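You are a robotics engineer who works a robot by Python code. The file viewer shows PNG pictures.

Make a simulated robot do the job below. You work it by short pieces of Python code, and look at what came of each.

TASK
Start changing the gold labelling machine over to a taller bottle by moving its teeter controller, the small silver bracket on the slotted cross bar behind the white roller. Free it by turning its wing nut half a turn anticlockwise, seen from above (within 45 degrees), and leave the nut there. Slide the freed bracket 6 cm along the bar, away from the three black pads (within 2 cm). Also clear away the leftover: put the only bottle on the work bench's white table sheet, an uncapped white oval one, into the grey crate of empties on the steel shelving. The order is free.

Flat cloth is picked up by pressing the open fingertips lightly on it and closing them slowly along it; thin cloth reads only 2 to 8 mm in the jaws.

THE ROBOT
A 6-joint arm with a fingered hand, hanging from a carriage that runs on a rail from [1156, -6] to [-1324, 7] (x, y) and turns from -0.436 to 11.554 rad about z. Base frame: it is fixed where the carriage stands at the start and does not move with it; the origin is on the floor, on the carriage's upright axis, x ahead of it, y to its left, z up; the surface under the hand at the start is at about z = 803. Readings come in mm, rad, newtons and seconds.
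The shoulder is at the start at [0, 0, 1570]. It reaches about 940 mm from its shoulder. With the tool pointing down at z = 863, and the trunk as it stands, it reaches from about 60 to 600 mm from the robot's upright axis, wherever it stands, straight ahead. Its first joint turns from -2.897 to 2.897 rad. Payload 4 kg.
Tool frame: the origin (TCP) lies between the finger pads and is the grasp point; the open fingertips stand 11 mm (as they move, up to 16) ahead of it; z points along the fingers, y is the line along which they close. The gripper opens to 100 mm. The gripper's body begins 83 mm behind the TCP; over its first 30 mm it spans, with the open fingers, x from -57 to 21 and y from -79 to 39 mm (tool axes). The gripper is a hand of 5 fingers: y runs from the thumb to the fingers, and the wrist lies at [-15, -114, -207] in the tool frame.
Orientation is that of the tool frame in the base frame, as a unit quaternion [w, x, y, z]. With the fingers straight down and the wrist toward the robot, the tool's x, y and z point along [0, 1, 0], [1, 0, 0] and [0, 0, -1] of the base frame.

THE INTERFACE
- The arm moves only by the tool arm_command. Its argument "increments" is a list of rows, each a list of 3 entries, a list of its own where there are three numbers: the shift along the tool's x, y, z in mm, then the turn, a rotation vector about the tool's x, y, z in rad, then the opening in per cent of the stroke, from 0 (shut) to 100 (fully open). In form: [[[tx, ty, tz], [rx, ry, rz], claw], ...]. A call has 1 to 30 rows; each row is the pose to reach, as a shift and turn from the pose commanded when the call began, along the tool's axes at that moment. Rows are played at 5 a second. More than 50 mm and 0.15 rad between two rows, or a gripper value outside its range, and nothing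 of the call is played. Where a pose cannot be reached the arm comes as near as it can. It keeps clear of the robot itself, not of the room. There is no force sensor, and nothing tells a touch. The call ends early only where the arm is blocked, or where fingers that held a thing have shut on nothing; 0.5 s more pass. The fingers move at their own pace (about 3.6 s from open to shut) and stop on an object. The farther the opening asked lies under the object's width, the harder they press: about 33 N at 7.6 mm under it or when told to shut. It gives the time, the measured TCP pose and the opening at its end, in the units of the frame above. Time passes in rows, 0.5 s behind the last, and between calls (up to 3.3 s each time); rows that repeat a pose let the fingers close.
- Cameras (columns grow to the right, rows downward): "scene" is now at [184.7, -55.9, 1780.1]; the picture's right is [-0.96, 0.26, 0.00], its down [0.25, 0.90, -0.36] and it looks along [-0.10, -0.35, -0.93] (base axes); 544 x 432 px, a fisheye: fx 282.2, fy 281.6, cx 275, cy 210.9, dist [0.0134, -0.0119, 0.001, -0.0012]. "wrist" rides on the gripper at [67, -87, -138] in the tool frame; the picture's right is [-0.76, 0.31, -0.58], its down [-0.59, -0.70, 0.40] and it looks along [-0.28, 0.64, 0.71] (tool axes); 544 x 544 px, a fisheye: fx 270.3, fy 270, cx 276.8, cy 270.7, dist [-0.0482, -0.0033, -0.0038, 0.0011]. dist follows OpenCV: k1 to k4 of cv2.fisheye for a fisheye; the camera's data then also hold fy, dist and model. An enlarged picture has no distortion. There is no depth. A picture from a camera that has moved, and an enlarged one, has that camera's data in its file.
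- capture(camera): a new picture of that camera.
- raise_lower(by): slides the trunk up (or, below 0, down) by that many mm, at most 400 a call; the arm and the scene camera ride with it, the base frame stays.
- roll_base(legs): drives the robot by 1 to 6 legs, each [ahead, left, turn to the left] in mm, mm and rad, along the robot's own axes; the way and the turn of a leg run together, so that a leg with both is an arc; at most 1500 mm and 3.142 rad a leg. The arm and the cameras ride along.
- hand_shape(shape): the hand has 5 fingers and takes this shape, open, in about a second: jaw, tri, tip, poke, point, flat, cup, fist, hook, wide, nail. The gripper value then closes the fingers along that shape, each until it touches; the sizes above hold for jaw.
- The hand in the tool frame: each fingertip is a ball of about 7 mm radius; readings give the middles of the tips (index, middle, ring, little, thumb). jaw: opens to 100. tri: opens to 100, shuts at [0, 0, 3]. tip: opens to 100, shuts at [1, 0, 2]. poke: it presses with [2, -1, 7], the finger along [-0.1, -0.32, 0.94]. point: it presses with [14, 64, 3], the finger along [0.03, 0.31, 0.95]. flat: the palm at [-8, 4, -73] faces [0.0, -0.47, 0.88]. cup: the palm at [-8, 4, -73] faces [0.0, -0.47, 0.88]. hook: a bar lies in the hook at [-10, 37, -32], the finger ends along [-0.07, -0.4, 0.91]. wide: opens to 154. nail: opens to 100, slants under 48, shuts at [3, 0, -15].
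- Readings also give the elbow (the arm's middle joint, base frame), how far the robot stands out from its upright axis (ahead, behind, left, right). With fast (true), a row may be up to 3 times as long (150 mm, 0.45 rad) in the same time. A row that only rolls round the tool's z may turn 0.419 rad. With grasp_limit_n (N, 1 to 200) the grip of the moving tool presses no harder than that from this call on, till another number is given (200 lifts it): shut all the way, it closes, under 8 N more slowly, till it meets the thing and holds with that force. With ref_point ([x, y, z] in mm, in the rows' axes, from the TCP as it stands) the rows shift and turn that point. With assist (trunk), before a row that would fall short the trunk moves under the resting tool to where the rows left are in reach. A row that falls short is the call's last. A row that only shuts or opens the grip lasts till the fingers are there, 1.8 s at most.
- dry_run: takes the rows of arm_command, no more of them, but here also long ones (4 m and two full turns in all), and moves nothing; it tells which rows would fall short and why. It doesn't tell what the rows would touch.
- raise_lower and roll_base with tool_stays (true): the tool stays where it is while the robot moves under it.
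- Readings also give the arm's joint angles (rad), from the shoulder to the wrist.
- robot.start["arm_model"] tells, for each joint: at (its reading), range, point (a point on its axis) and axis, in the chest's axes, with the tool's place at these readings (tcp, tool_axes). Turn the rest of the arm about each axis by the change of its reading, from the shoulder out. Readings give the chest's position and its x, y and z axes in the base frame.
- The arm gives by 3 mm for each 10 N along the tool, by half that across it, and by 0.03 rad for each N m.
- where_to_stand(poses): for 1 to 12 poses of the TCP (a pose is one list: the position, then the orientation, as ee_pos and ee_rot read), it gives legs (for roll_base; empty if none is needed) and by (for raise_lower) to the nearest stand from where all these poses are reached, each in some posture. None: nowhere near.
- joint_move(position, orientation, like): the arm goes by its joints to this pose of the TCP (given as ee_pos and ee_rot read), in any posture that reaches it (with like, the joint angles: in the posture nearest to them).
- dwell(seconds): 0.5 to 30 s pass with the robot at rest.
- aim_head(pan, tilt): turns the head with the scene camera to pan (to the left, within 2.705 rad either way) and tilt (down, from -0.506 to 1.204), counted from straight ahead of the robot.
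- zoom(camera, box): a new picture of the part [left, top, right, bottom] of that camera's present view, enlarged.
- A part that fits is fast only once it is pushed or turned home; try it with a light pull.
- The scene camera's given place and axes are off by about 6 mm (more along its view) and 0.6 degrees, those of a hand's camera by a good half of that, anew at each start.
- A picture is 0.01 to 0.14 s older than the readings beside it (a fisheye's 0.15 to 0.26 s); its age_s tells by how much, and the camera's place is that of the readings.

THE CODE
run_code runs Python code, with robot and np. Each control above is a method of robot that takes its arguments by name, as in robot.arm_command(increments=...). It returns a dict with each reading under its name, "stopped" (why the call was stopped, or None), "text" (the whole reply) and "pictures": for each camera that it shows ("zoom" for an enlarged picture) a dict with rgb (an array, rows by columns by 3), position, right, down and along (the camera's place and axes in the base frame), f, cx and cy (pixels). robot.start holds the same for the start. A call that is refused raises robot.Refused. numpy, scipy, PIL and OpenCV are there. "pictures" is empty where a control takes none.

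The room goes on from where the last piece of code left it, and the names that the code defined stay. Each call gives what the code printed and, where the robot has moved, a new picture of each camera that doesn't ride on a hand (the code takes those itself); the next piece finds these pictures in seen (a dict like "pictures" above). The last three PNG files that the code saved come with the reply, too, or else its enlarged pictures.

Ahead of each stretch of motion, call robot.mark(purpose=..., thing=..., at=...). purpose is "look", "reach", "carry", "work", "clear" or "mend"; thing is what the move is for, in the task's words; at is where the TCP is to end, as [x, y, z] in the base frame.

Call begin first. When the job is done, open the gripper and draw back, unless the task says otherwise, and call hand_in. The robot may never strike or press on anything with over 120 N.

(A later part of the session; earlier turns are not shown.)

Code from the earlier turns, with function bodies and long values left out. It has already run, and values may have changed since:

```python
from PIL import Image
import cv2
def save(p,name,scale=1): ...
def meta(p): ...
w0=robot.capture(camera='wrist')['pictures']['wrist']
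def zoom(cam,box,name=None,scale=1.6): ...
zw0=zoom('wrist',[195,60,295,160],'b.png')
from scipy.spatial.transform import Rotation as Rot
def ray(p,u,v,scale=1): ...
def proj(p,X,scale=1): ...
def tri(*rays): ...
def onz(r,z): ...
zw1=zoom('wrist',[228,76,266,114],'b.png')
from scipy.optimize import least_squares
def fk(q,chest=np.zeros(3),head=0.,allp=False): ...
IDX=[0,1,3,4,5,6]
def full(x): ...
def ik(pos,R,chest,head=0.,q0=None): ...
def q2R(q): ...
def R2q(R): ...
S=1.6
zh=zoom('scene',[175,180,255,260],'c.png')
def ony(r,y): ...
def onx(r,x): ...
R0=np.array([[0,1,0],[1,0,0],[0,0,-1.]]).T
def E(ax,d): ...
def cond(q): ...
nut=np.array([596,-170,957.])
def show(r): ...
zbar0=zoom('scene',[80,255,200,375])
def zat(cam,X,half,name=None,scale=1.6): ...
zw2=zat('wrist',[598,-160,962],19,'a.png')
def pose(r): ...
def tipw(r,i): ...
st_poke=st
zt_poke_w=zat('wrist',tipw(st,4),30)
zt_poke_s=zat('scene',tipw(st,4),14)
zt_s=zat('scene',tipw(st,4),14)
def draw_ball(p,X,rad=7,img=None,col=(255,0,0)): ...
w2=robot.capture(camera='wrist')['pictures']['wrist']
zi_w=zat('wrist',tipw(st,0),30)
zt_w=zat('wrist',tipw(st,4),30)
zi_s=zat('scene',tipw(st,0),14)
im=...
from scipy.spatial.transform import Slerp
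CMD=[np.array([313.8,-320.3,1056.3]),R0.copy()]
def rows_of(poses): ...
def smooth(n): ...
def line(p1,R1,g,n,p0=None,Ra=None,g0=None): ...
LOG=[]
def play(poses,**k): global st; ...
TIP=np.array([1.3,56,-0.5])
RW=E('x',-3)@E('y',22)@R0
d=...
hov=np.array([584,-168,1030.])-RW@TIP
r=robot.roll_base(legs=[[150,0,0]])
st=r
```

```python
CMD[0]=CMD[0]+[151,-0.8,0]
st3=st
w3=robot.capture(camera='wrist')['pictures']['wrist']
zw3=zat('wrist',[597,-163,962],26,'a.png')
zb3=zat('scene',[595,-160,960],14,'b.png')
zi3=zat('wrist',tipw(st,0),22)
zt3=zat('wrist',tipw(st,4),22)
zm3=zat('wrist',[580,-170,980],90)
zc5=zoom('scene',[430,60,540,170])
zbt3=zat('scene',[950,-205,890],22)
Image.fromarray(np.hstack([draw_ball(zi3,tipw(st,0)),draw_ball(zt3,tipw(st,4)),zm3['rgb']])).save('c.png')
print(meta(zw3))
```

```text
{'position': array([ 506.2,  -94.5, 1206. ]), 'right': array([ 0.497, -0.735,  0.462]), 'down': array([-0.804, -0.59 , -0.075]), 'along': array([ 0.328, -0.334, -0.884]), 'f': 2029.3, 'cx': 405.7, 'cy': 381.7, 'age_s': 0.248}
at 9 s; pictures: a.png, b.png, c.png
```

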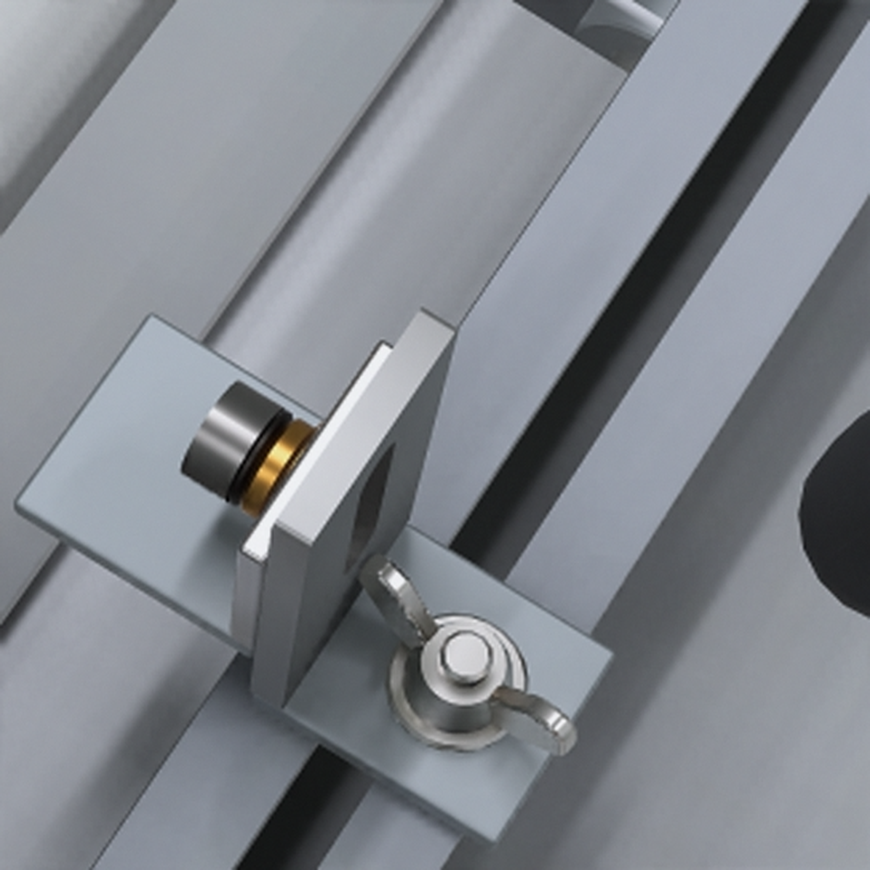

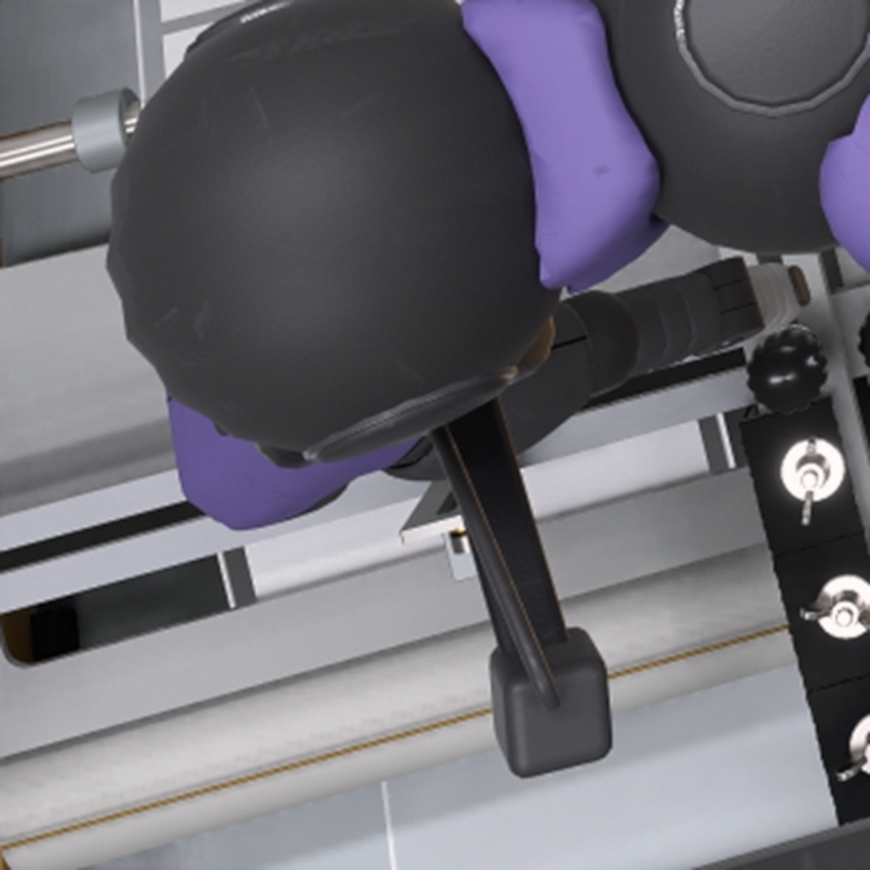

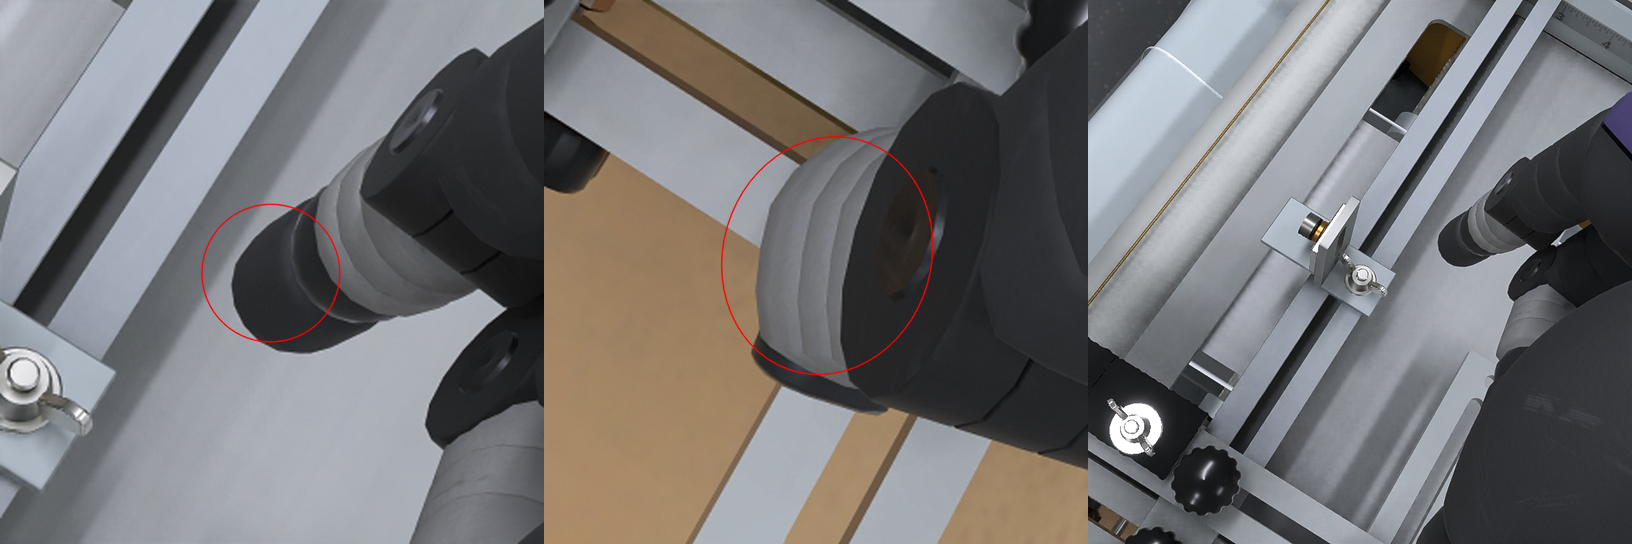

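```python
def us(uv,s=1.6): return (np.array(uv,float)+.5)/s-.5
OBS=[
 (zw1,robot.start,{'pl--':(518,781),'pl+-':(594,729),'screw':(479,605),'ut-+':(351,86),'ut++':(441,60),'ut+-':(472,72),'ut--':(383,99),'f-+':(88,444),'f++':(185,404),'ub--':(327,688)}),
 (zw2,st_poke,{'pl--':(543,722),'pl+-':(620,658),'screw':(510,576),'ut-+':(371,200),'ut++':(461,151),'ut+-':(487,161),'ut--':(397,211),'f-+':(170,452),'f++':(262,395),'ub--':(379,645)}),
 (zw3,st3,{'pl--':(496,835),'pl+-':(615,653),'screw':(465,655),'ut-+':(276,521),'ut++':(421,307),'ut+-':(456,330),'ut--':(312,543),'f-+':(15,504),'f++':(150,314),'ub--':(284,706)}),
]
OBS=[(p,s,{k:us(v) for k,v in o.items()}) for p,s,o in OBS]
TOBS=[(2,zi3,np.array([1.0,55.8,-0.7]),(302,283),4),(2,zt3,np.array([0.3,-58,3.4]),tuple(proj(zt3,tipw(st3,4))[0]+[34,2]),8)]
def corr(p,s,he,dp=np.zeros(6)):
    P,R=pose(s);q=dict(p)
    Rw=Rot.from_rotvec(R@he[3:]).as_matrix();Rp=Rot.from_rotvec(dp[3:]).as_matrix()
    q['position']=P+dp[:3]+Rp@(np.array(p['position'])+R@he[:3]-P)
    for k in ('right','down','along'): q[k]=Rp@Rw@np.array(p[k])
    return q
def BA(OBS,TOBS,show_=True):
    names=sorted({k for _,_,o in OBS for k in o})
    X0=np.array([tri(*[ray(p,*o[k]) for p,s,o in OBS if k in o])[0] for k in names]);n=len(OBS)
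    def f(x):
        he=x[:6];dp=x[6:6+6*n].reshape(n,6);X=x[6+6*n:].reshape(-1,3);res=[he[:3]/3,he[3:]/0.005,(dp[:,:3]/1.0).ravel(),(dp[:,3:]/0.0015).ravel()]
        for i,(p,s,o) in enumerate(OBS):
            q=corr(p,s,he,dp[i]);res.append((proj(q,X[[names.index(k) for k in o]])-np.array(list(o.values()))).ravel()/1.2)
        for i,p,t,uv,sg in TOBS:
            s=OBS[i][1];P,R=pose(s);res.append((proj(corr(p,s,he),P+R@t)[0]-uv)/sg)
        return np.concatenate(res)
    r=least_squares(f,np.r_[np.zeros(6+6*n),X0.ravel()],x_scale='jac')
    x=r.x;X=dict(zip(names,x[6+6*n:].reshape(-1,3)))
    if show_:
        print('cost',2*r.cost,'he',x[:3],np.degrees(x[3:6]));print(x[6:6+6*n].reshape(n,6))
        C=np.linalg.inv(r.jac.T@r.jac);k=6+6*n+3*names.index('screw');j=6+6*(n-1)
        A=np.zeros((3,len(x)));A[:,k:k+3]=np.eye(3);A[:,j:j+3]=-np.eye(3);print('sd rel',np.sqrt(np.diag(A@C@A.T)))
    return x[:6],x[6:6+6*n].reshape(n,6),X
he,dps,X=BA(OBS,TOBS)
def frame(X):
    ex=(X['pl+-']-X['pl--'])+(X['ut++']-X['ut-+'])+(X['ut+-']-X['ut--'])+(X['f++']-X['f-+']);ex/=np.linalg.norm(ex)
    ez=X['ut--']-X['ub--'];ez-=ex*(ez@ex);ez/=np.linalg.norm(ez);return np.array([ex,np.cross(ez,ex),ez]).T
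M=frame(X);print(M,np.degrees(np.arctan2(M[1,2],M[2,2])))
for k in X: print(k,X[k],M.T@(X[k]-X['screw']))
```

```text
cost 12.695356608600177 he [ 2.042 -0.727  0.886] [ 0.08   0.094 -0.208]
[[-0.528  0.81   0.214  0.001  0.     0.001]
 [ 0.329 -0.569 -0.159 -0.     0.    -0.   ]
 [ 0.199 -0.241 -0.055 -0.001 -0.    -0.   ]]
sd rel [0.583 0.734 1.449]
[[ 1.     0.012 -0.014]
 [-0.006  0.927  0.375]
 [ 0.018 -0.374  0.927]] 22.00412694076204
f++ [ 591.496 -136.416  953.536] [ 9.589 36.562  2.73 ]
f-+ [ 571.875 -136.321  953.169] [-10.036  36.543   2.705]
pl+- [ 591.353 -183.983  959.809] [ 9.853 -9.891 -9.274]
pl-- [ 572.489 -183.782  959.087] [-9.022 -9.668 -9.598]
screw [ 581.492 -171.278  964.526] [0. 0. 0.]
ub-- [ 572.231 -164.478  952.28 ] [-9.521 10.775 -8.673]
ut++ [ 591.265 -145.07   992.618] [10.111 13.9   35.722]
ut+- [ 591.124 -147.87   993.878] [10.01  10.83  35.843]
ut-+ [ 571.823 -145.006  992.529] [-9.329 13.751 35.941]
ut-- [ 571.817 -147.753  993.674] [-9.298 10.775 35.974]
at 9 s; pictures: none, as the robot has not moved
```

```python
C1,C2,C3=[corr(OBS[i][0],OBS[i][1],he,dps[i]) for i in range(3)]
def onplane(r,P,n):
    o,d=r;return o+d*((P-o)@n)/(d@n)
M=E('x',-22);SC=X['screw'].copy()
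def m(P): return M.T@(P-SC)
a=tri(ray(C3,390,579,S),ray(C2,440,511,S),ray(C1,398,530,S));b=tri(ray(C3,559,731,S),ray(C2,580,584,S),ray(C1,563,610,S))
print(m(a[0]),a[1],m(b[0]),b[1]);d=m(a[0])-m(b[0]);A0=np.degrees(np.arctan2(d[1],d[0]));print('wing angle',A0)
nw=M@np.array([-d[1],d[0],0]);nw/=np.linalg.norm(nw)
for uv in [(503,655),(540,610),(563,612),(576,640),(572,665),(540,697),(505,705)]:
    P=m(onplane(ray(C1,*uv,S),SC+nw*0.9,nw));print(uv,round(np.hypot(*P[:2]),1),round(P[2],1))
# bar direction from slot edges (bar top 2.2 below plate top)
Cm=corr(zm3,st3,he,dps[2]);Pb=SC+M@[0,0,-11.4]
for uv in [(93,868),(676,2),(440,868),(868,200)]: print('bar',m(onplane(ray(C3,*uv,S),Pb,M[:,2])))
Cw0=corr(zw0,robot.start,he,dps[0])
k=tri(ray(Cm,1207-1088,481),ray(Cw0,300,464,S));print('knob',k,m(k[0]))
k=tri(ray(Cm,1133-1088,427),ray(Cw0,168,435,S));print('padnut',k,m(k[0]))
for uv in [(217,535),(603,595),(538,676),(695,312)]: print('other knobs',m(onplane(ray(Cw0,*uv,S),SC+M@[0,0,14],M[:,2])))
print('bar end',m(onplane(ray(Cw0,724,388,S),Pb,M[:,2])))
save(zm3,'a.png',1.6);save(zbar0,'b.png',1.6)
```

```text
[0.911 8.936 3.122] [0.8, 0.4, 0.4] [-2.438 -9.552  3.387] [0.3, 0.2, 0.3]
wing angle 79.73231689995639
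(503, 655) 4.0 -2.6
(540, 610) 7.3 2.4
(563, 612) 9.8 3.1
(576, 640) 11.6 1.5
(572, 665) 11.6 -0.6
(540, 697) 8.7 -4.4
(505, 705) 5.0 -6.5
bar [-28.655  17.021 -11.4  ]
bar [ 67.146  16.815 -11.4  ]
bar [-13.467  -7.048 -11.4  ]
bar [ 60.023  -7.71  -11.4  ]
knob (array([ 495.419, -161.005,  976.439]), [0.5, 0.5]) [-86.074   5.062  14.894]
padnut (array([ 497.171, -136.138,  960.783]), [0.4, 0.4]) [-84.321  33.982   9.693]
other knobs [-126.417   -0.25    14.   ]
other knobs [-84.215 -57.012  14.   ]
other knobs [-127.589  -60.784   14.   ]
other knobs [146.032  -3.467  14.   ]
bar end [194.277  -6.65  -11.4  ]
at 9 s; pictures: a.png, b.png
```

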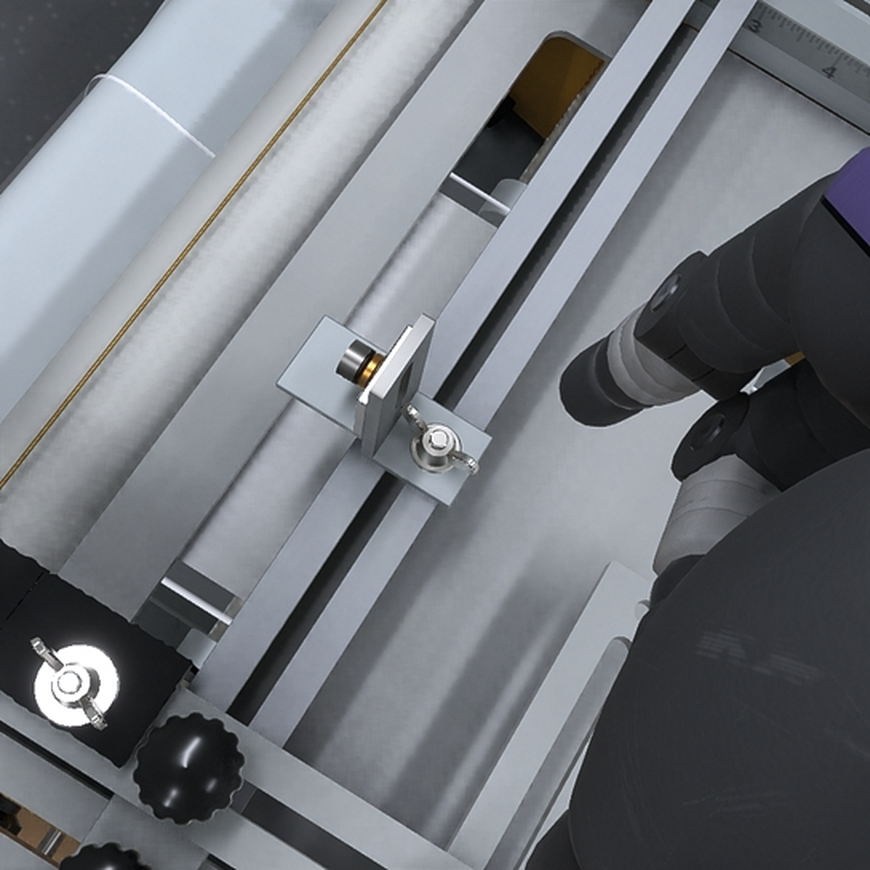

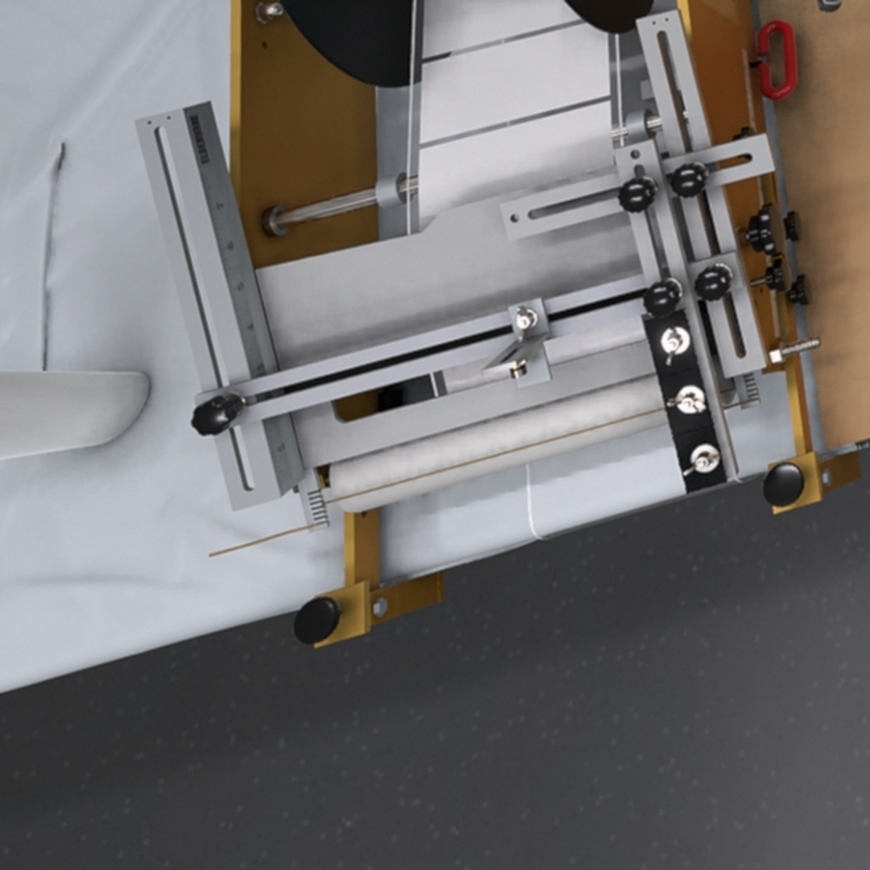

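```python
CMD[0]=np.array(st3['ee_pos'])+dps[2][:3]
TIP=np.array([1.0,55.8,-0.7])
def tcp_for(pm): return SC+M@np.array(pm,float)-RW@TIP
def pol(rho,a,ez): return [rho*np.cos(np.radians(a)),rho*np.sin(np.radians(a)),ez]
P=tcp_for(pol(14,200,4))
robot.mark(purpose='reach',thing='wing nut',at=P.tolist())
play(line(P,RW,100,7));st4=st
zw4=zat('wrist',SC+M@[-2,6,10],26,'a.png')
zm4=zat('wrist',SC,90,'b.png')
C4=corr(zw4,st,he)
im=draw_ball(C4,tipw(st,0))
for k in X:
    u,v=proj(C4,X[k])[0];cv2.circle(im,(int(u*16),int(v*16)),24,(255,0,0),-1,cv2.LINE_AA,4);print(k,proj(C4,X[k],1.6)[0])
Image.fromarray(im).resize((870,870),Image.LANCZOS).save('c.png')
```

```text
{'time': 11.1, 'stopped': None, 'ee_pos': [517.9, -176.3, 992.0], 'ee_rot': [-0.116, 0.698, 0.69, -0.154], 'finger_gap': 99.4, 'joint angles': [0.541, 0.051, 0.0, 1.478, -0.297, -1.265, -0.253], 'chest position': [152.9, -0.2, 1644.9], 'robot x, y, heading': [154.0, -0.5, 0.001], 'head pan, tilt': [-1.838, 1.201]}
tips [[1.1, 56.1, -0.7], [-8.6, -12.3, -31.3], [-23.5, -17.0, -40.1], [-33.7, -16.0, -48.4], [0.3, -58.0, 3.4]]
meas-cmd [ 1.562 -2.143  1.693] [-0.146  0.015 -0.049]
f++ [150.606 118.578]
f-+ [ -9.151 342.055]
pl+- [699.951 551.935]
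pl-- [564.341 767.762]
screw [539.556 537.6  ]
ub-- [306.716 608.609]
ut++ [558.783  39.277]
ut+- [604.635  68.081]
ut-+ [389.025 296.891]
ut-- [435.735 325.025]
at 11 s; pictures: scene, a.png, b.png, c.png
```

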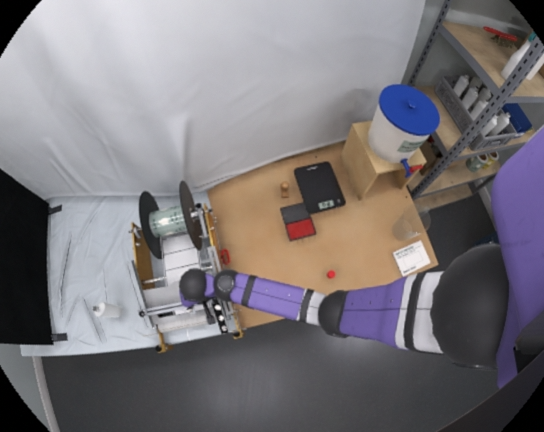

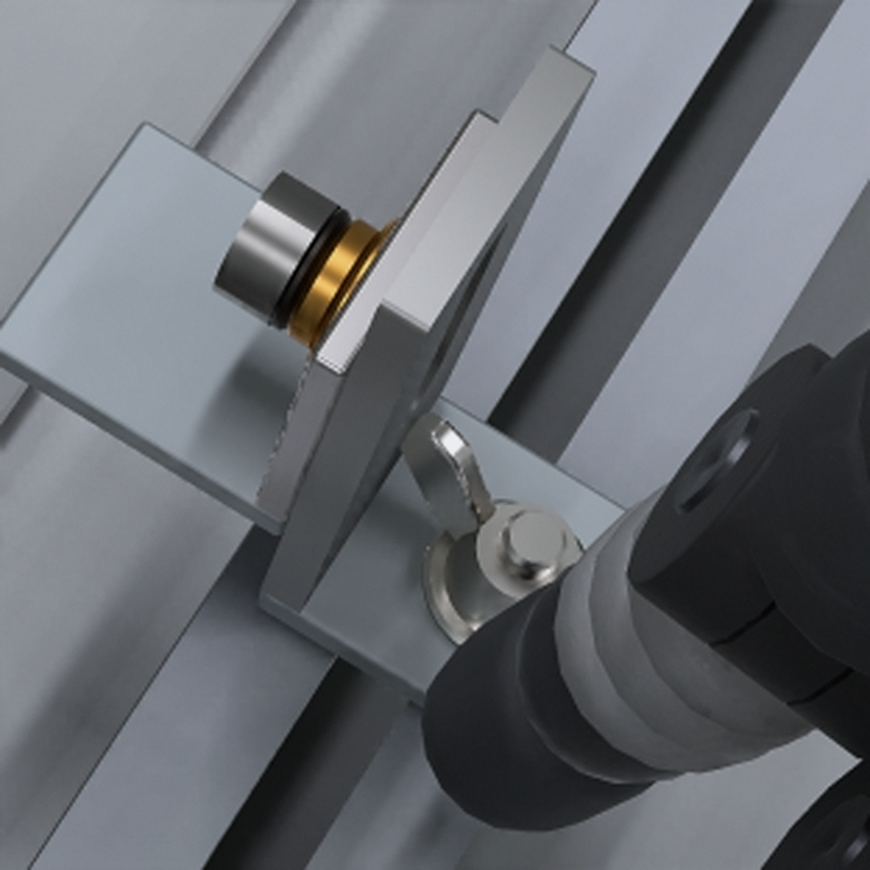

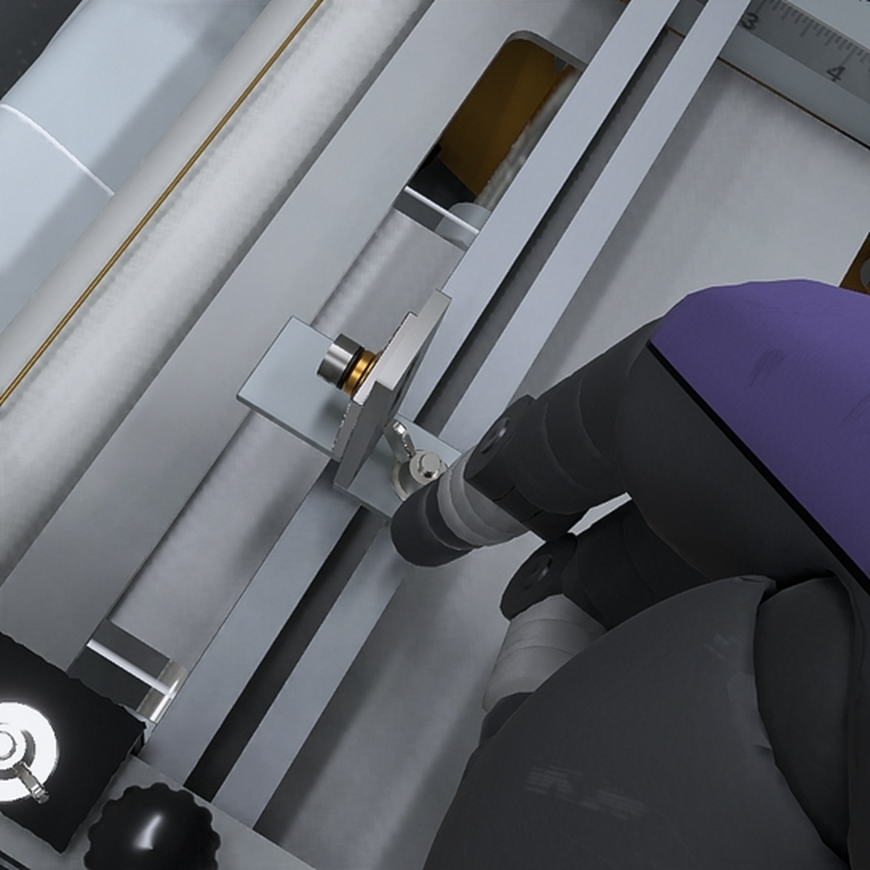

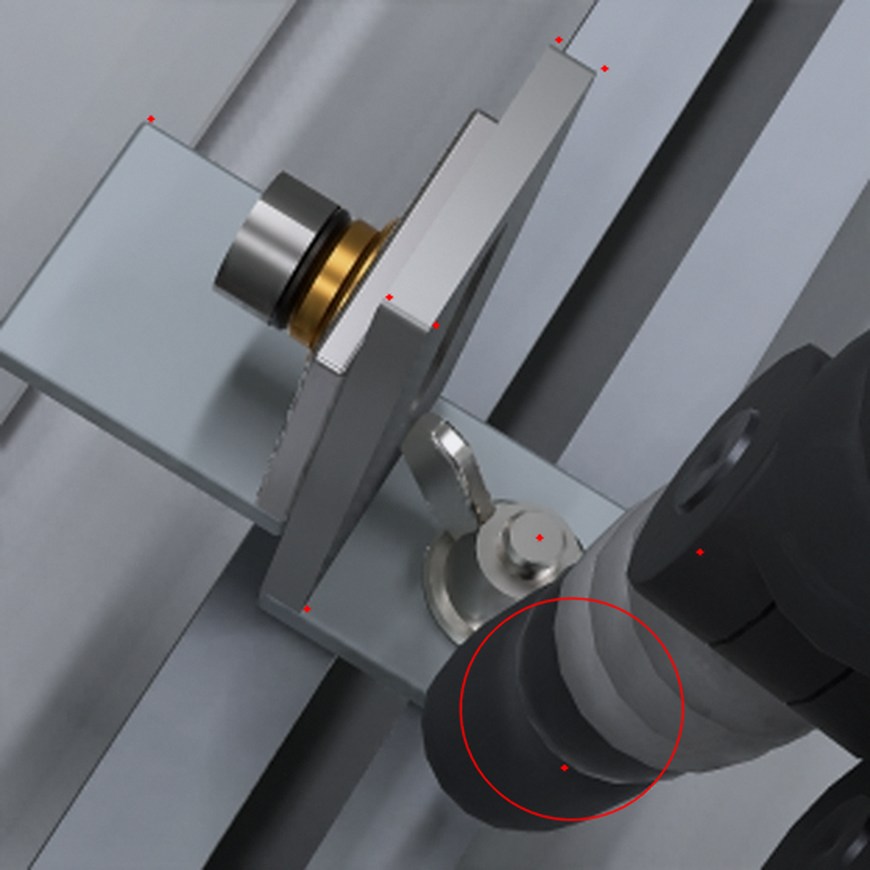

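```python
def warp_to(src,dst):
    s=dst['f']/src['f'];A=np.array([[s,0,dst['cx']-s*src['cx']],[0,s,dst['cy']-s*src['cy']]])
    return cv2.warpAffine(src['rgb'],A,(544,544),flags=cv2.INTER_CUBIC)
zw4b=zat('wrist',SC+M@[-2,6,10],26)
print(meta(zw4),meta(zw4b),meta(zi3),sep='\n')
Image.fromarray(np.hstack([warp_to(zi3,zw4),zw4['rgb'],zw4b['rgb']])).save('a.png')
Image.fromarray(np.hstack([draw_ball(corr(zi3,st3,he),tipw(st3,0)),draw_ball(corr(zt3,st3,he),tipw(st3,4))])).save('b.png')
for p,s in ((zw1,robot.start),(zw2,st_poke),(zw3,st3),(zw4,st4),(zw4b,st4)):
    P,R=pose(s);print(R.T@(p['position']-P),R.T@p['right'],R.T@p['down'],R.T@p['along'])
```

```text
{'position': array([ 488.8, -100.6, 1144.6]), 'right': array([ 0.497, -0.734,  0.463]), 'down': array([-0.803, -0.591, -0.075]), 'along': array([ 0.329, -0.335, -0.883]), 'f': 2029.3, 'cx': 169.8, 'cy': 511.9, 'age_s': 0.237}
{'position': array([ 488.8, -100.6, 1144.6]), 'right': array([ 0.497, -0.734,  0.463]), 'down': array([-0.803, -0.591, -0.075]), 'along': array([ 0.329, -0.335, -0.883]), 'f': 2029.3, 'cx': 169.8, 'cy': 511.9, 'age_s': 0.237}
{'position': array([ 506.2,  -94.5, 1206. ]), 'right': array([ 0.497, -0.735,  0.462]), 'down': array([-0.804, -0.59 , -0.075]), 'along': array([ 0.328, -0.334, -0.884]), 'f': 2029.3, 'cx': 137.9, 'cy': 345.1, 'age_s': 0.248}
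[  65.169  -87.699 -136.432] [-0.756  0.307 -0.578] [-0.589 -0.704  0.396] [-0.285  0.64   0.713]
[  66.071  -86.401 -136.429] [-0.756  0.307 -0.578] [-0.59  -0.703  0.397] [-0.284  0.641  0.713]
[  65.626  -85.503 -137.24 ] [-0.759  0.304 -0.576] [-0.586 -0.705  0.4  ] [-0.284  0.641  0.713]
[  67.187  -85.709 -134.179] [-0.758  0.303 -0.578] [-0.587 -0.704  0.4  ] [-0.286  0.642  0.711]
[  67.187  -85.709 -134.179] [-0.758  0.303 -0.578] [-0.587 -0.704  0.4  ] [-0.286  0.642  0.711]
at 11 s; pictures: a.png, b.png
```

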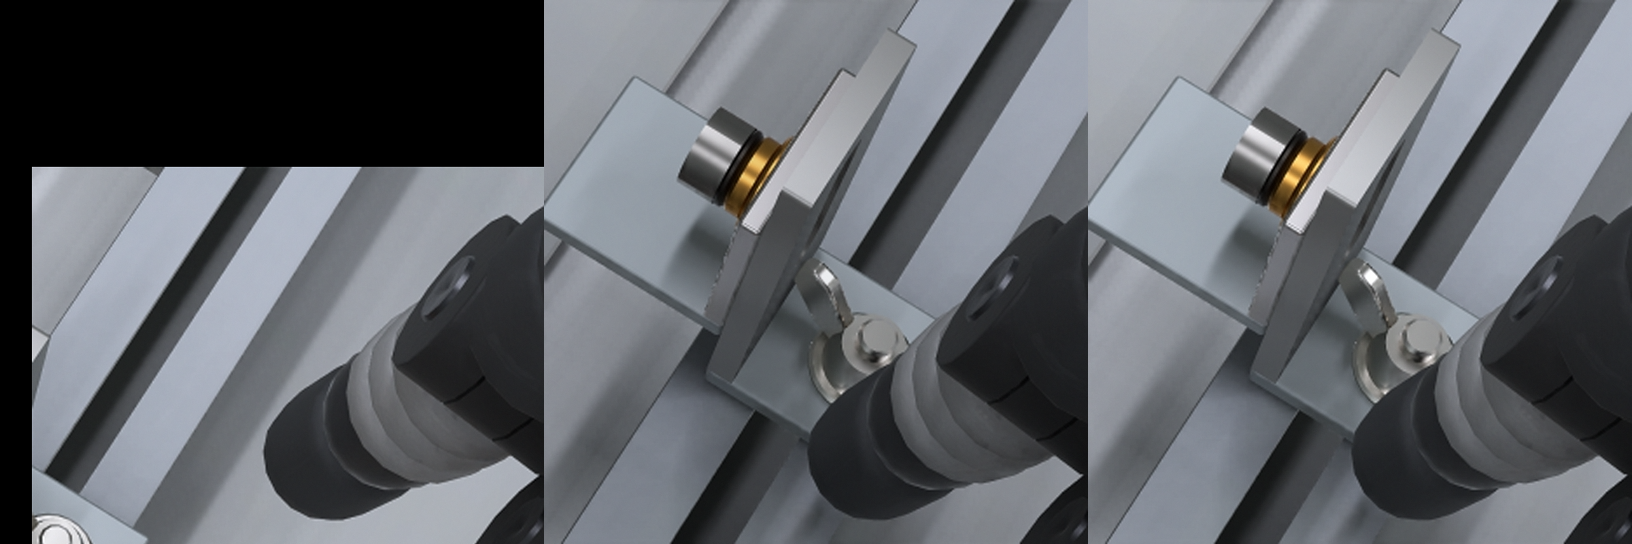

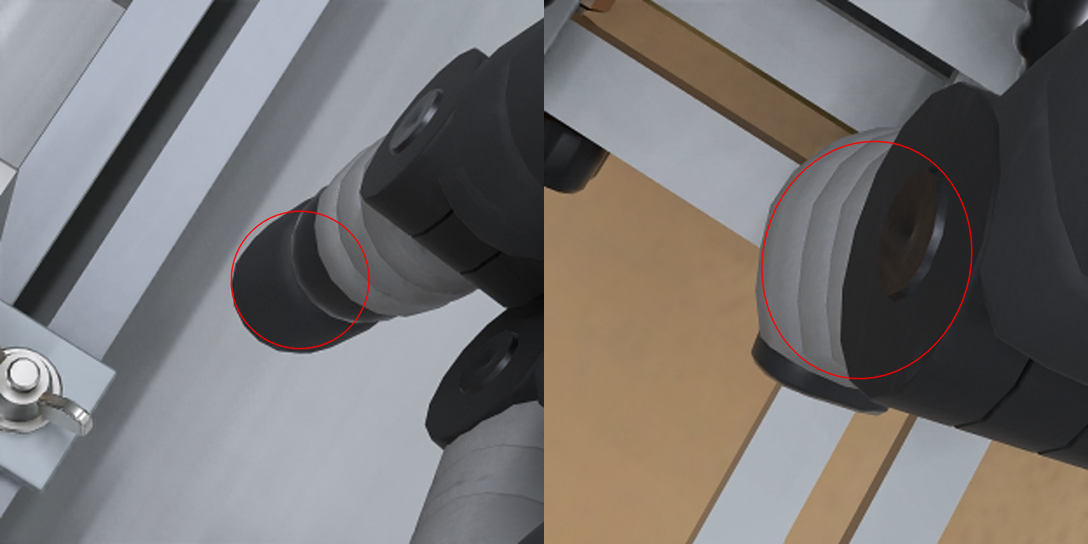

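```python
MP=np.array([66.2,-86.5,-136.5])
MR=np.array([[-0.757,0.305,-0.577],[-0.588,-0.704,0.398],[-0.285,0.641,0.713]]).T;u_,_,v_=np.linalg.svd(MR);MR=u_@v_
def cam_at(p,P,R,he):
    q=dict(p);q['position']=P+R@(MP+he[:3]);A=R@Rot.from_rotvec(he[3:]).as_matrix()@MR
    q['right'],q['down'],q['along']=A.T;return q
def tool_from_cam(p):
    A=np.array([p['right'],p['down'],p['along']]).T;u,_,v=np.linalg.svd(A);R=u@v@MR.T
    return np.array(p['position'])-R@MP,R
def tool_est(p,s):
    P1,R1=pose(s);P2,R2=tool_from_cam(p);return 0.4*P1+0.6*P2,Rot.from_matrix([R1,R2]).mean().as_matrix()
OBS.append((zw4,st4,{k:us(v) for k,v in {'screw':(536,539),'ut-+':(382,301),'ut++':(550,44),'ut+-':(597,72),'ut--':(428,330),'f++':(145,122),'ub--':(302,609)}.items()}))
TOBS=[(zi3,np.array([1.0,55.9,-0.7]),(301,284),3),(zt3,np.array([0.3,-58,3.4]),(318,257),7)]
def BA2(OBS):
    names=sorted({k for _,_,o in OBS for k in o});n=len(OBS);T=[tool_est(p,s) for p,s,o in OBS]
    def f(x):
        he=x[:6];dp=x[6:6+6*n].reshape(n,6);Xs=x[6+6*n:].reshape(-1,3);res=[he[:3]/3,he[3:]/0.005,(dp[:,:3]/0.8).ravel(),(dp[:,3:]/0.0015).ravel()]
        for i,(p,s,o) in enumerate(OBS):
            q=cam_at(p,T[i][0]+dp[i,:3],Rot.from_rotvec(dp[i,3:]).as_matrix()@T[i][1],he);res.append((proj(q,Xs[[names.index(k) for k in o]])-np.array(list(o.values()))).ravel()/1.0)
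        for p,t,uv,sg in TOBS: res.append((proj(cam_at(p,np.zeros(3),np.eye(3),he),t)[0]-uv)/sg)
        return np.concatenate(res)
    r=least_squares(f,np.r_[np.zeros(6+6*n),np.array([X[k] for k in names]).ravel()],x_scale='jac');x=r.x
    dp=x[6:6+6*n].reshape(n,6);print(2*r.cost,x[:3],np.degrees(x[3:6]));print(dp)
    C=np.linalg.inv(r.jac.T@r.jac);k=6+6*n+3*names.index('screw');j=6+6*(n-1)
    A=np.zeros((3,len(x)));A[:,k:k+3]=np.eye(3);A[:,j:j+3]=-np.eye(3);print('sd rel',np.sqrt(np.diag(A@C@A.T)))
    return x[:6],[(T[i][0]+dp[i,:3],Rot.from_rotvec(dp[i,3:]).as_matrix()@T[i][1]) for i in range(n)],dict(zip(names,x[6+6*n:].reshape(-1,3)))
HE,TT,X=BA2(OBS);SC=X['screw'].copy();print(SC,frame(X))
for k in X: print(k,m(X[k]))
P4,R4=TT[3];print('tcp',P4,CMD[0],'tip in machine frame',m(P4+R4@TIP),pol(14,200,4))
```

```text
19.89584862951408 [1.719 0.246 0.163] [ 0.067  0.088 -0.26 ]
[[-0.625  0.59   0.054  0.     0.     0.001]
 [ 0.471 -0.358 -0.248 -0.     0.     0.   ]
 [ 0.293 -0.447  0.114 -0.001 -0.001 -0.   ]
 [-0.139  0.215  0.08   0.     0.    -0.001]]
sd rel [0.512 0.518 1.035]
[ 582.236 -171.348  965.726] [[ 1.     0.011 -0.015]
 [-0.004  0.928  0.374]
 [ 0.018 -0.374  0.927]]
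f++ [ 9.82  36.381  2.902]
f-+ [-9.729 36.575  2.587]
pl+- [ 9.824 -9.941 -9.137]
pl-- [-8.991 -9.498 -9.745]
screw [0. 0. 0.]
ub-- [-9.238 10.914 -8.817]
ut++ [ 9.592 13.799 35.795]
ut+- [ 9.494 10.726 35.919]
ut-+ [-9.766 13.842 35.739]
ut-- [-9.803 10.871 35.77 ]
tcp [ 517.858 -175.615  990.634] [ 516.338 -174.157  990.307] tip in machine frame [-12.366  -5.897   2.646] [np.float64(-13.155696691002717), np.float64(-4.788282006559362), 4]
at 11 s; pictures: none, as the robot has not moved
```

```python
CMD[0]=P4.copy();CMD[1]=R4.copy();RW=R4.copy()
robot.mark(purpose='work',thing='wing nut',at=tcp_for(pol(12.3,359,0.7)).tolist())
ang=np.linspace(205.5,285,11)[1:]
ps=[(tcp_for(pol(np.interp(a,[205,221],[13.7,12.3]),a,np.interp(a,[205,221],[2.6,0.7]))),RW,100) for a in ang]
play(ps)
def look(name='a.png',ctr=(0,4,8),half=26):
    z=zat('wrist',SC+M@np.array(ctr,float),half,name);P,R=tool_est(z,st);c=cam_at(z,P,R,HE)
    print('tip',m(P+R@np.array(st['fingertips'][0])),'cmd tip',m(CMD[0]+CMD[1]@TIP));return z,c
zw5,C5=look()
```

```text
{'time': 13.6, 'stopped': None, 'ee_pos': [530.1, -180.3, 990.3], 'ee_rot': [-0.118, 0.697, 0.69, -0.154], 'finger_gap': 99.3, 'joint angles': [0.534, 0.091, 0.0, 1.431, -0.29, -1.26, -0.257], 'chest position': [152.4, -1.1, 1645.4], 'robot x, y, heading': [153.9, -0.5, 0.001], 'head pan, tilt': [-1.838, 1.201]}
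tips [[0.1, 48.2, 0.5], [-8.6, -12.3, -31.3], [-23.5, -17.0, -40.1], [-33.7, -16.0, -48.4], [0.3, -58.0, 3.4]]
meas-cmd [-3.308  1.592 -0.772] [0.168 0.226 0.103]
tip [ -7.581 -11.969   1.723] cmd tip [  3.183 -11.881   0.7  ]
at 14 s; pictures: scene, a.png
```

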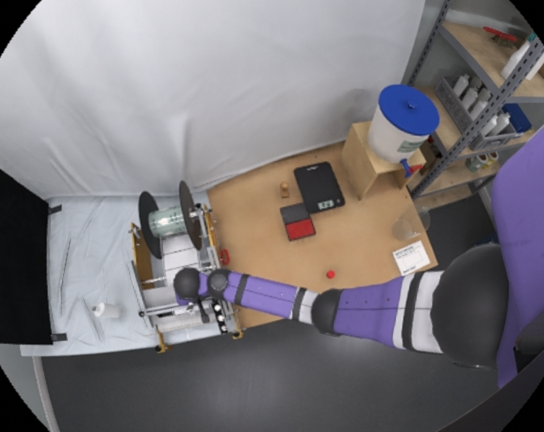

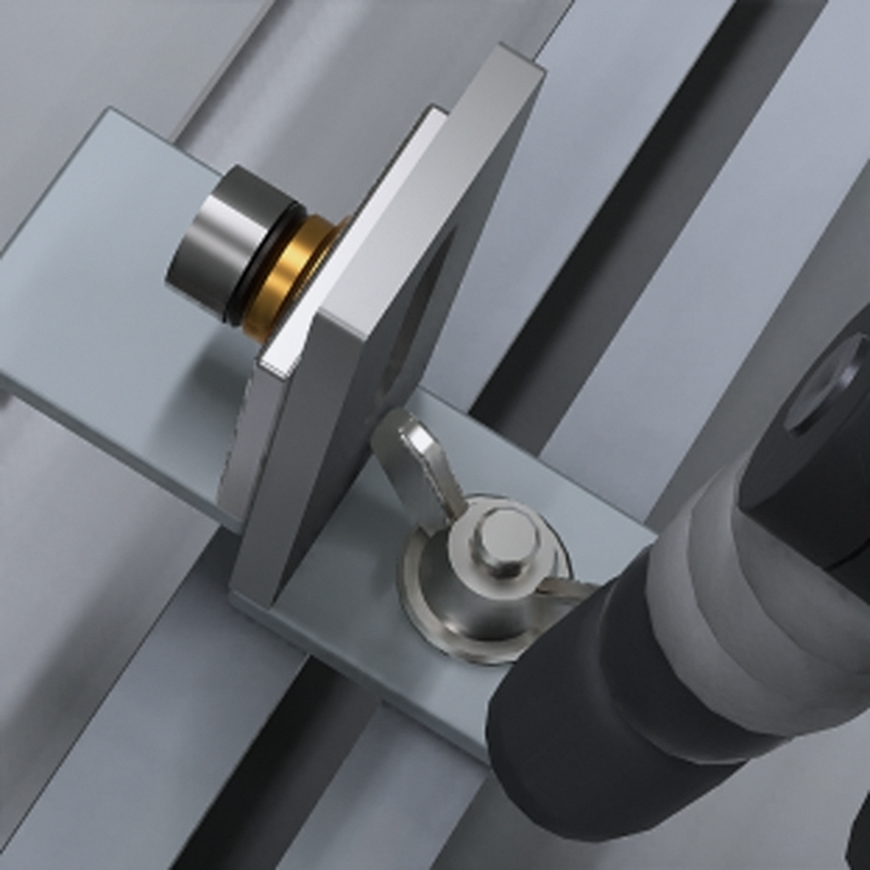

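```python
def pnp(z,s,o,Xd=None,sc=1.6):
    Xd=X if Xd is None else Xd
    P,R=tool_est(z,s)
    def f(x):
        q=cam_at(z,P+x[:3],Rot.from_rotvec(x[3:]).as_matrix()@R,HE)
        return np.r_[x[:3]/0.8,x[3:]/0.0015,(proj(q,np.array([Xd[k] for k in o]))-np.array([us(v,sc) for v in o.values()])).ravel()]
    r=least_squares(f,np.zeros(6),x_scale='jac');P=P+r.x[:3];R=Rot.from_rotvec(r.x[3:]).as_matrix()@R
    print('pnp',round(2*r.cost,1),r.x[:3]);return P,R,cam_at(z,P,R,HE)
P5,R5,C5=pnp(zw5,st,{'screw':(507,538),'ut-+':(320,307),'ut++':(500,42),'ut+-':(547,70),'ut--':(366,337),'f++':(109,106),'ub--':(271,607)})
print(P5-CMD[0],np.degrees(Rot.from_matrix(R5@CMD[1].T).as_rotvec()))
t=P5+R5@np.array(st['fingertips'][0]);print(m(t))
o,d=ray(C5,597,730,S);print('seen',m(o+d*((t-o)@d)))
C4=cam_at(zw4,P4,R4,HE)
def wing(c,uv,ez=3.1):
    p=m(onplane(ray(c,*uv,S),SC+M@[0,0,ez],M[:,2]));return p,np.degrees(np.arctan2(p[1],p[0]))
print(wing(C4,(451,440)),wing(C5,(419,437)))
im=draw_ball(C5,t)
def outline(c,a,im,ctr=(0,0,0),col=(0,255,0)):
    W=[(4,-2.6),(7,2.4),(9.4,3.1),(11,1.5),(11,-0.6),(8.3,-4.4),(4.6,-6.5)]
    for aa in (a,a+180):
        P=proj(c,np.array([SC+M@(np.array(pol(r,aa,z))+ctr) for r,z in W]));cv2.polylines(im,[(P*16).astype(np.int32)],False,col,1,cv2.LINE_AA,4)
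    return im
Image.fromarray(outline(C5,79,im)).resize((1088,1088),Image.LANCZOS).save('a.png')
C3=cam_at(zw3,*TT[2],HE)
Image.fromarray(outline(C3,79,C3['rgb'].copy())[272:,150:422]).resize((816,816),Image.LANCZOS).save('b.png')
```

```text
pnp 8.2 [-0.734 -0.179  0.023]
[-3.943  0.732 -0.627] [0.07  0.121 0.204]
[ -8.294 -12.161   1.724]
seen [ -8.615 -11.215   1.573]
(array([1.46 , 8.016, 3.1  ]), np.float64(79.67750067766465)) (array([1.358, 8.037, 3.1  ]), np.float64(80.40711986520594))
at 14 s; pictures: a.png, b.png
```

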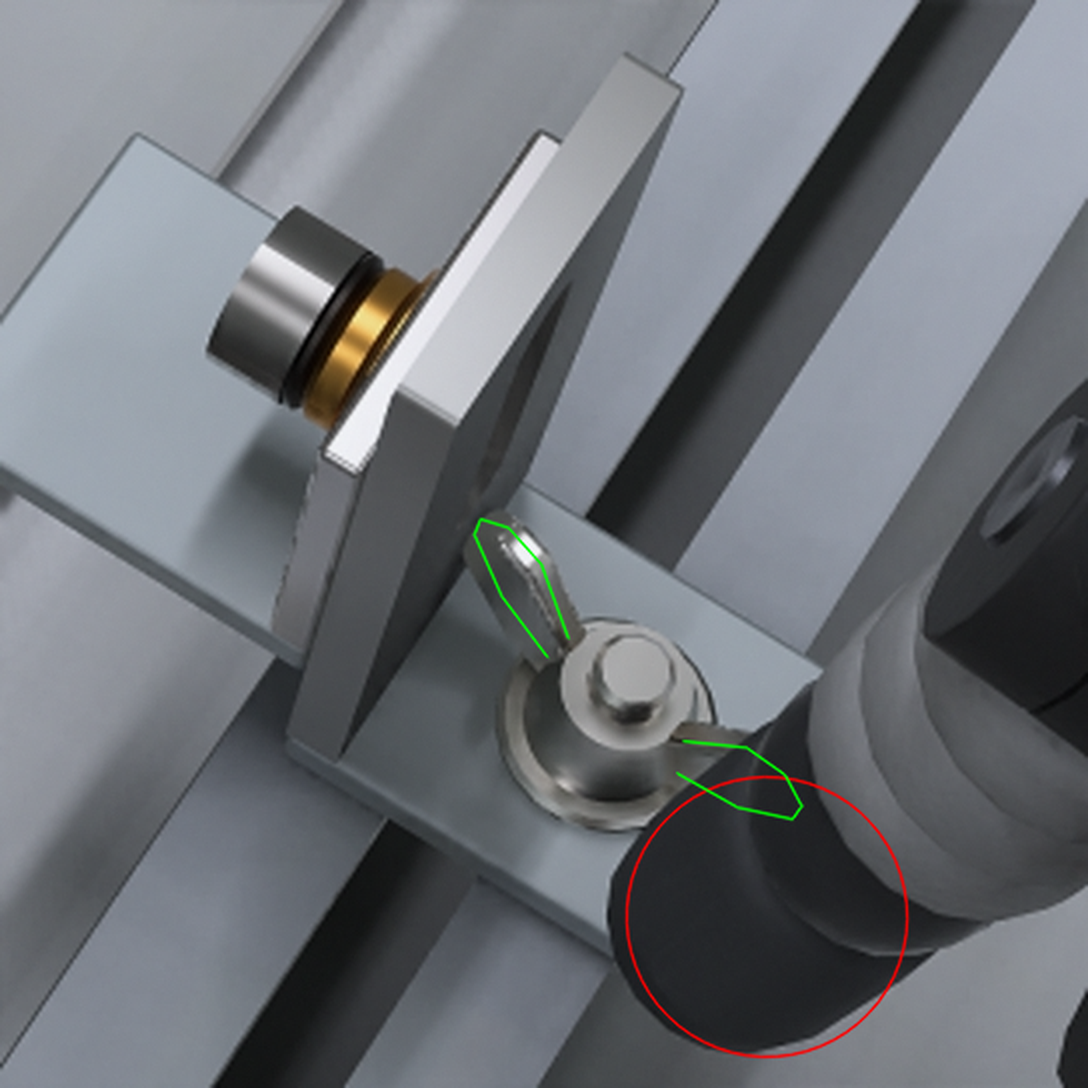

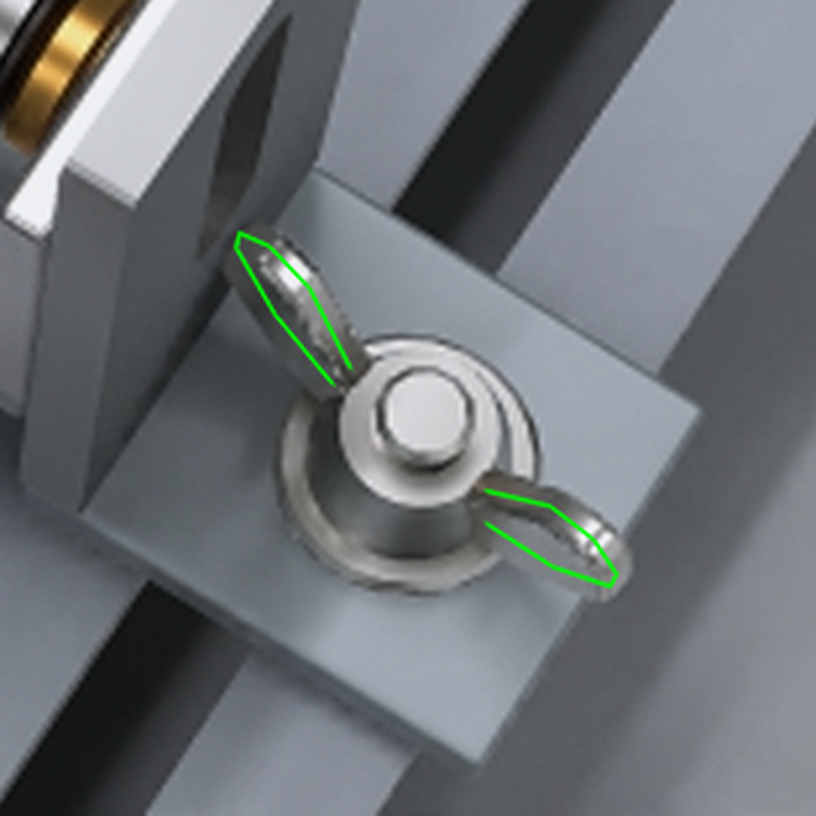

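```python
play([(tcp_for(pol(12.0,a,0.2)),RW,100) for a in (294,303,312)])
zw6,C6=look()
```

```text
{'time': 14.7, 'stopped': None, 'ee_pos': [532.2, -178.2, 989.6], 'ee_rot': [-0.117, 0.699, 0.688, -0.154], 'finger_gap': 73.3, 'joint angles': [0.52, 0.098, 0.0, 1.422, -0.265, -1.255, -0.26], 'chest position': [152.4, -1.3, 1645.4], 'robot x, y, heading': [154.0, -0.5, 0.001], 'head pan, tilt': [-1.838, 1.201]}
tips [[0.1, 45.0, 0.4], [-8.6, -12.3, -31.3], [-23.5, -17.0, -40.1], [-33.7, -16.0, -48.4], [0.3, -58.0, 3.4]]
meas-cmd [-6.054  1.132  0.102] [ 0.026  0.139 -0.198]
tip [ -6.966 -10.425   3.319] cmd tip [ 8.03  -8.918  0.2  ]
at 15 s; pictures: scene, a.png
```

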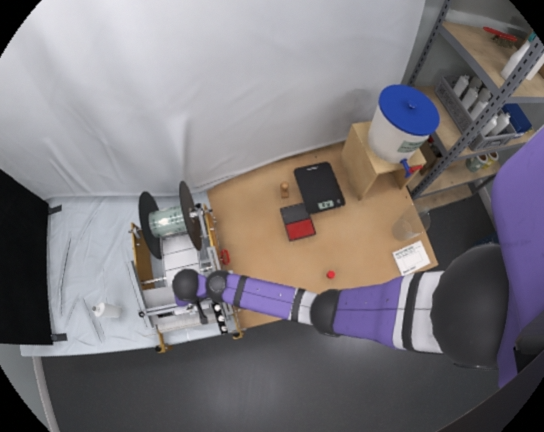

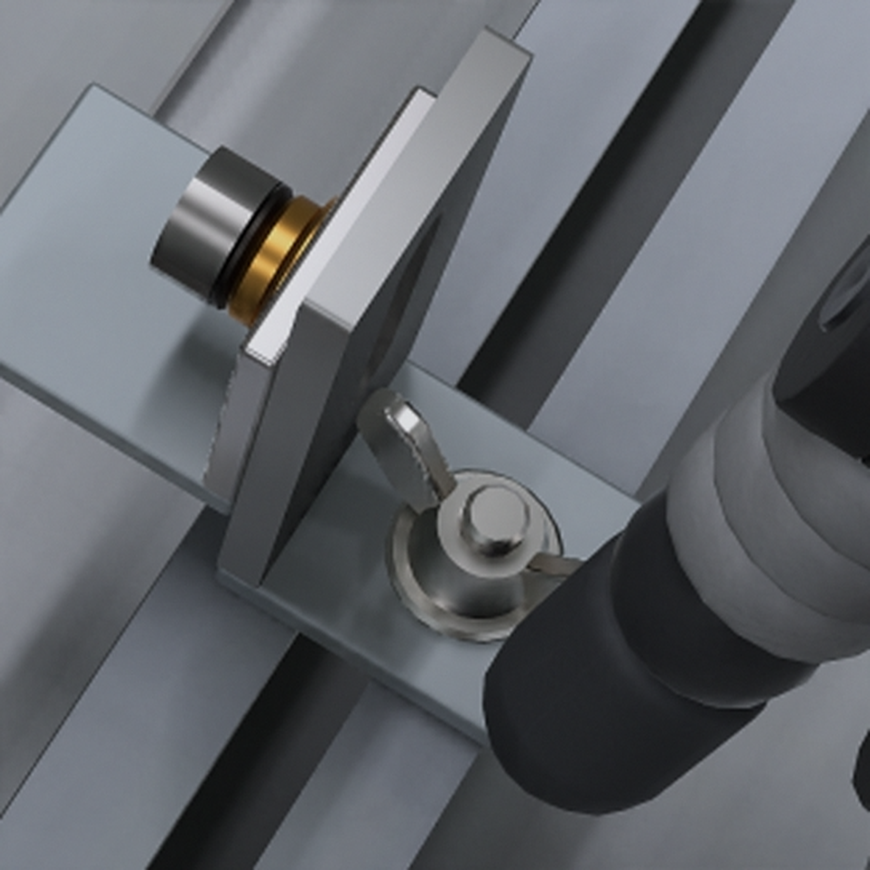

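```python
P6,R6,C6=pnp(zw6,st,{'screw':(498,514),'ut-+':(305,296),'ut++':(486,26),'ut+-':(533,55),'ut--':(352,326),'f++':(93,82),'ub--':(259,586)})
print(P6-CMD[0],np.degrees(Rot.from_matrix(R6@CMD[1].T).as_rotvec()))
t=P6+R6@np.array(st['fingertips'][0]);print(m(t))
o,d=ray(C6,594,704,S);print('seen',m(o+d*((t-o)@d)))
print(wing(C6,(406,417)))
Image.fromarray(outline(C6,79,draw_ball(C6,t))).resize((1088,1088),Image.LANCZOS).save('a.png')
zm6=zat('wrist',SC+[0,-20,20],100,'b.png')
zb6=zat('scene',SC,22,'c.png')
print(st['text'])
for c,_,r in LOG:
    p,R=fk(r['joint angles'],np.array(r['chest position']));print(p-c,np.array(r['ee_pos'])-c)
```

```text
pnp 15.7 [-0.622 -1.294  0.021]
[-5.154 -0.698  0.491] [-0.02   0.021 -0.152]
[ -7.562 -11.66    2.91 ]
seen [ -8.47  -11.32    2.564]
(array([1.178, 8.04 , 3.1  ]), np.float64(81.66176957803215))
time: 14.7
ee_pos: [532.2, -178.2, 989.6]
ee_rot: [-0.117, 0.699, 0.688, -0.154]
finger_gap: 73.3
shape: tip
fingertips: [[0.1, 45.0, 0.4], [-8.6, -12.3, -31.3], [-23.5, -17.0, -40.1], [-33.7, -16.0, -48.4], [0.3, -58.0, 3.4]]
joint angles: [0.52, 0.098, 0.0, 1.422, -0.265, -1.255, -0.26]
elbow: [216.8, -38.6, 1279.1]
joints allow a turn about the tool's z of: [0.0, -1.047]
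trunk travel left (down, up): [-598.0, 2.0]
robot x, y, heading: [154.0, -0.5, 0.001]
stands out: [451.0, 97.0, 96.0, 236.0]
chest position: [152.4, -1.3, 1645.4]
chest axes: [[1.0, -0.0021, -0.0011], [0.0021, 1.0, -0.0004], [0.0011, 0.0004, 1.0]]
head pan, tilt: [-1.838, 1.201]
[ 2.115  0.534 -0.239] [0.71  1.425 0.246]
[ 1.25   0.774 -0.397] [ 1.562 -2.143  1.693]
[-3.259  2.501 -0.416] [-3.308  1.592 -0.772]
[-3.378  0.826  1.053] [-6.054  1.132  0.102]
at 19 s; pictures: a.png, b.png, c.png
```

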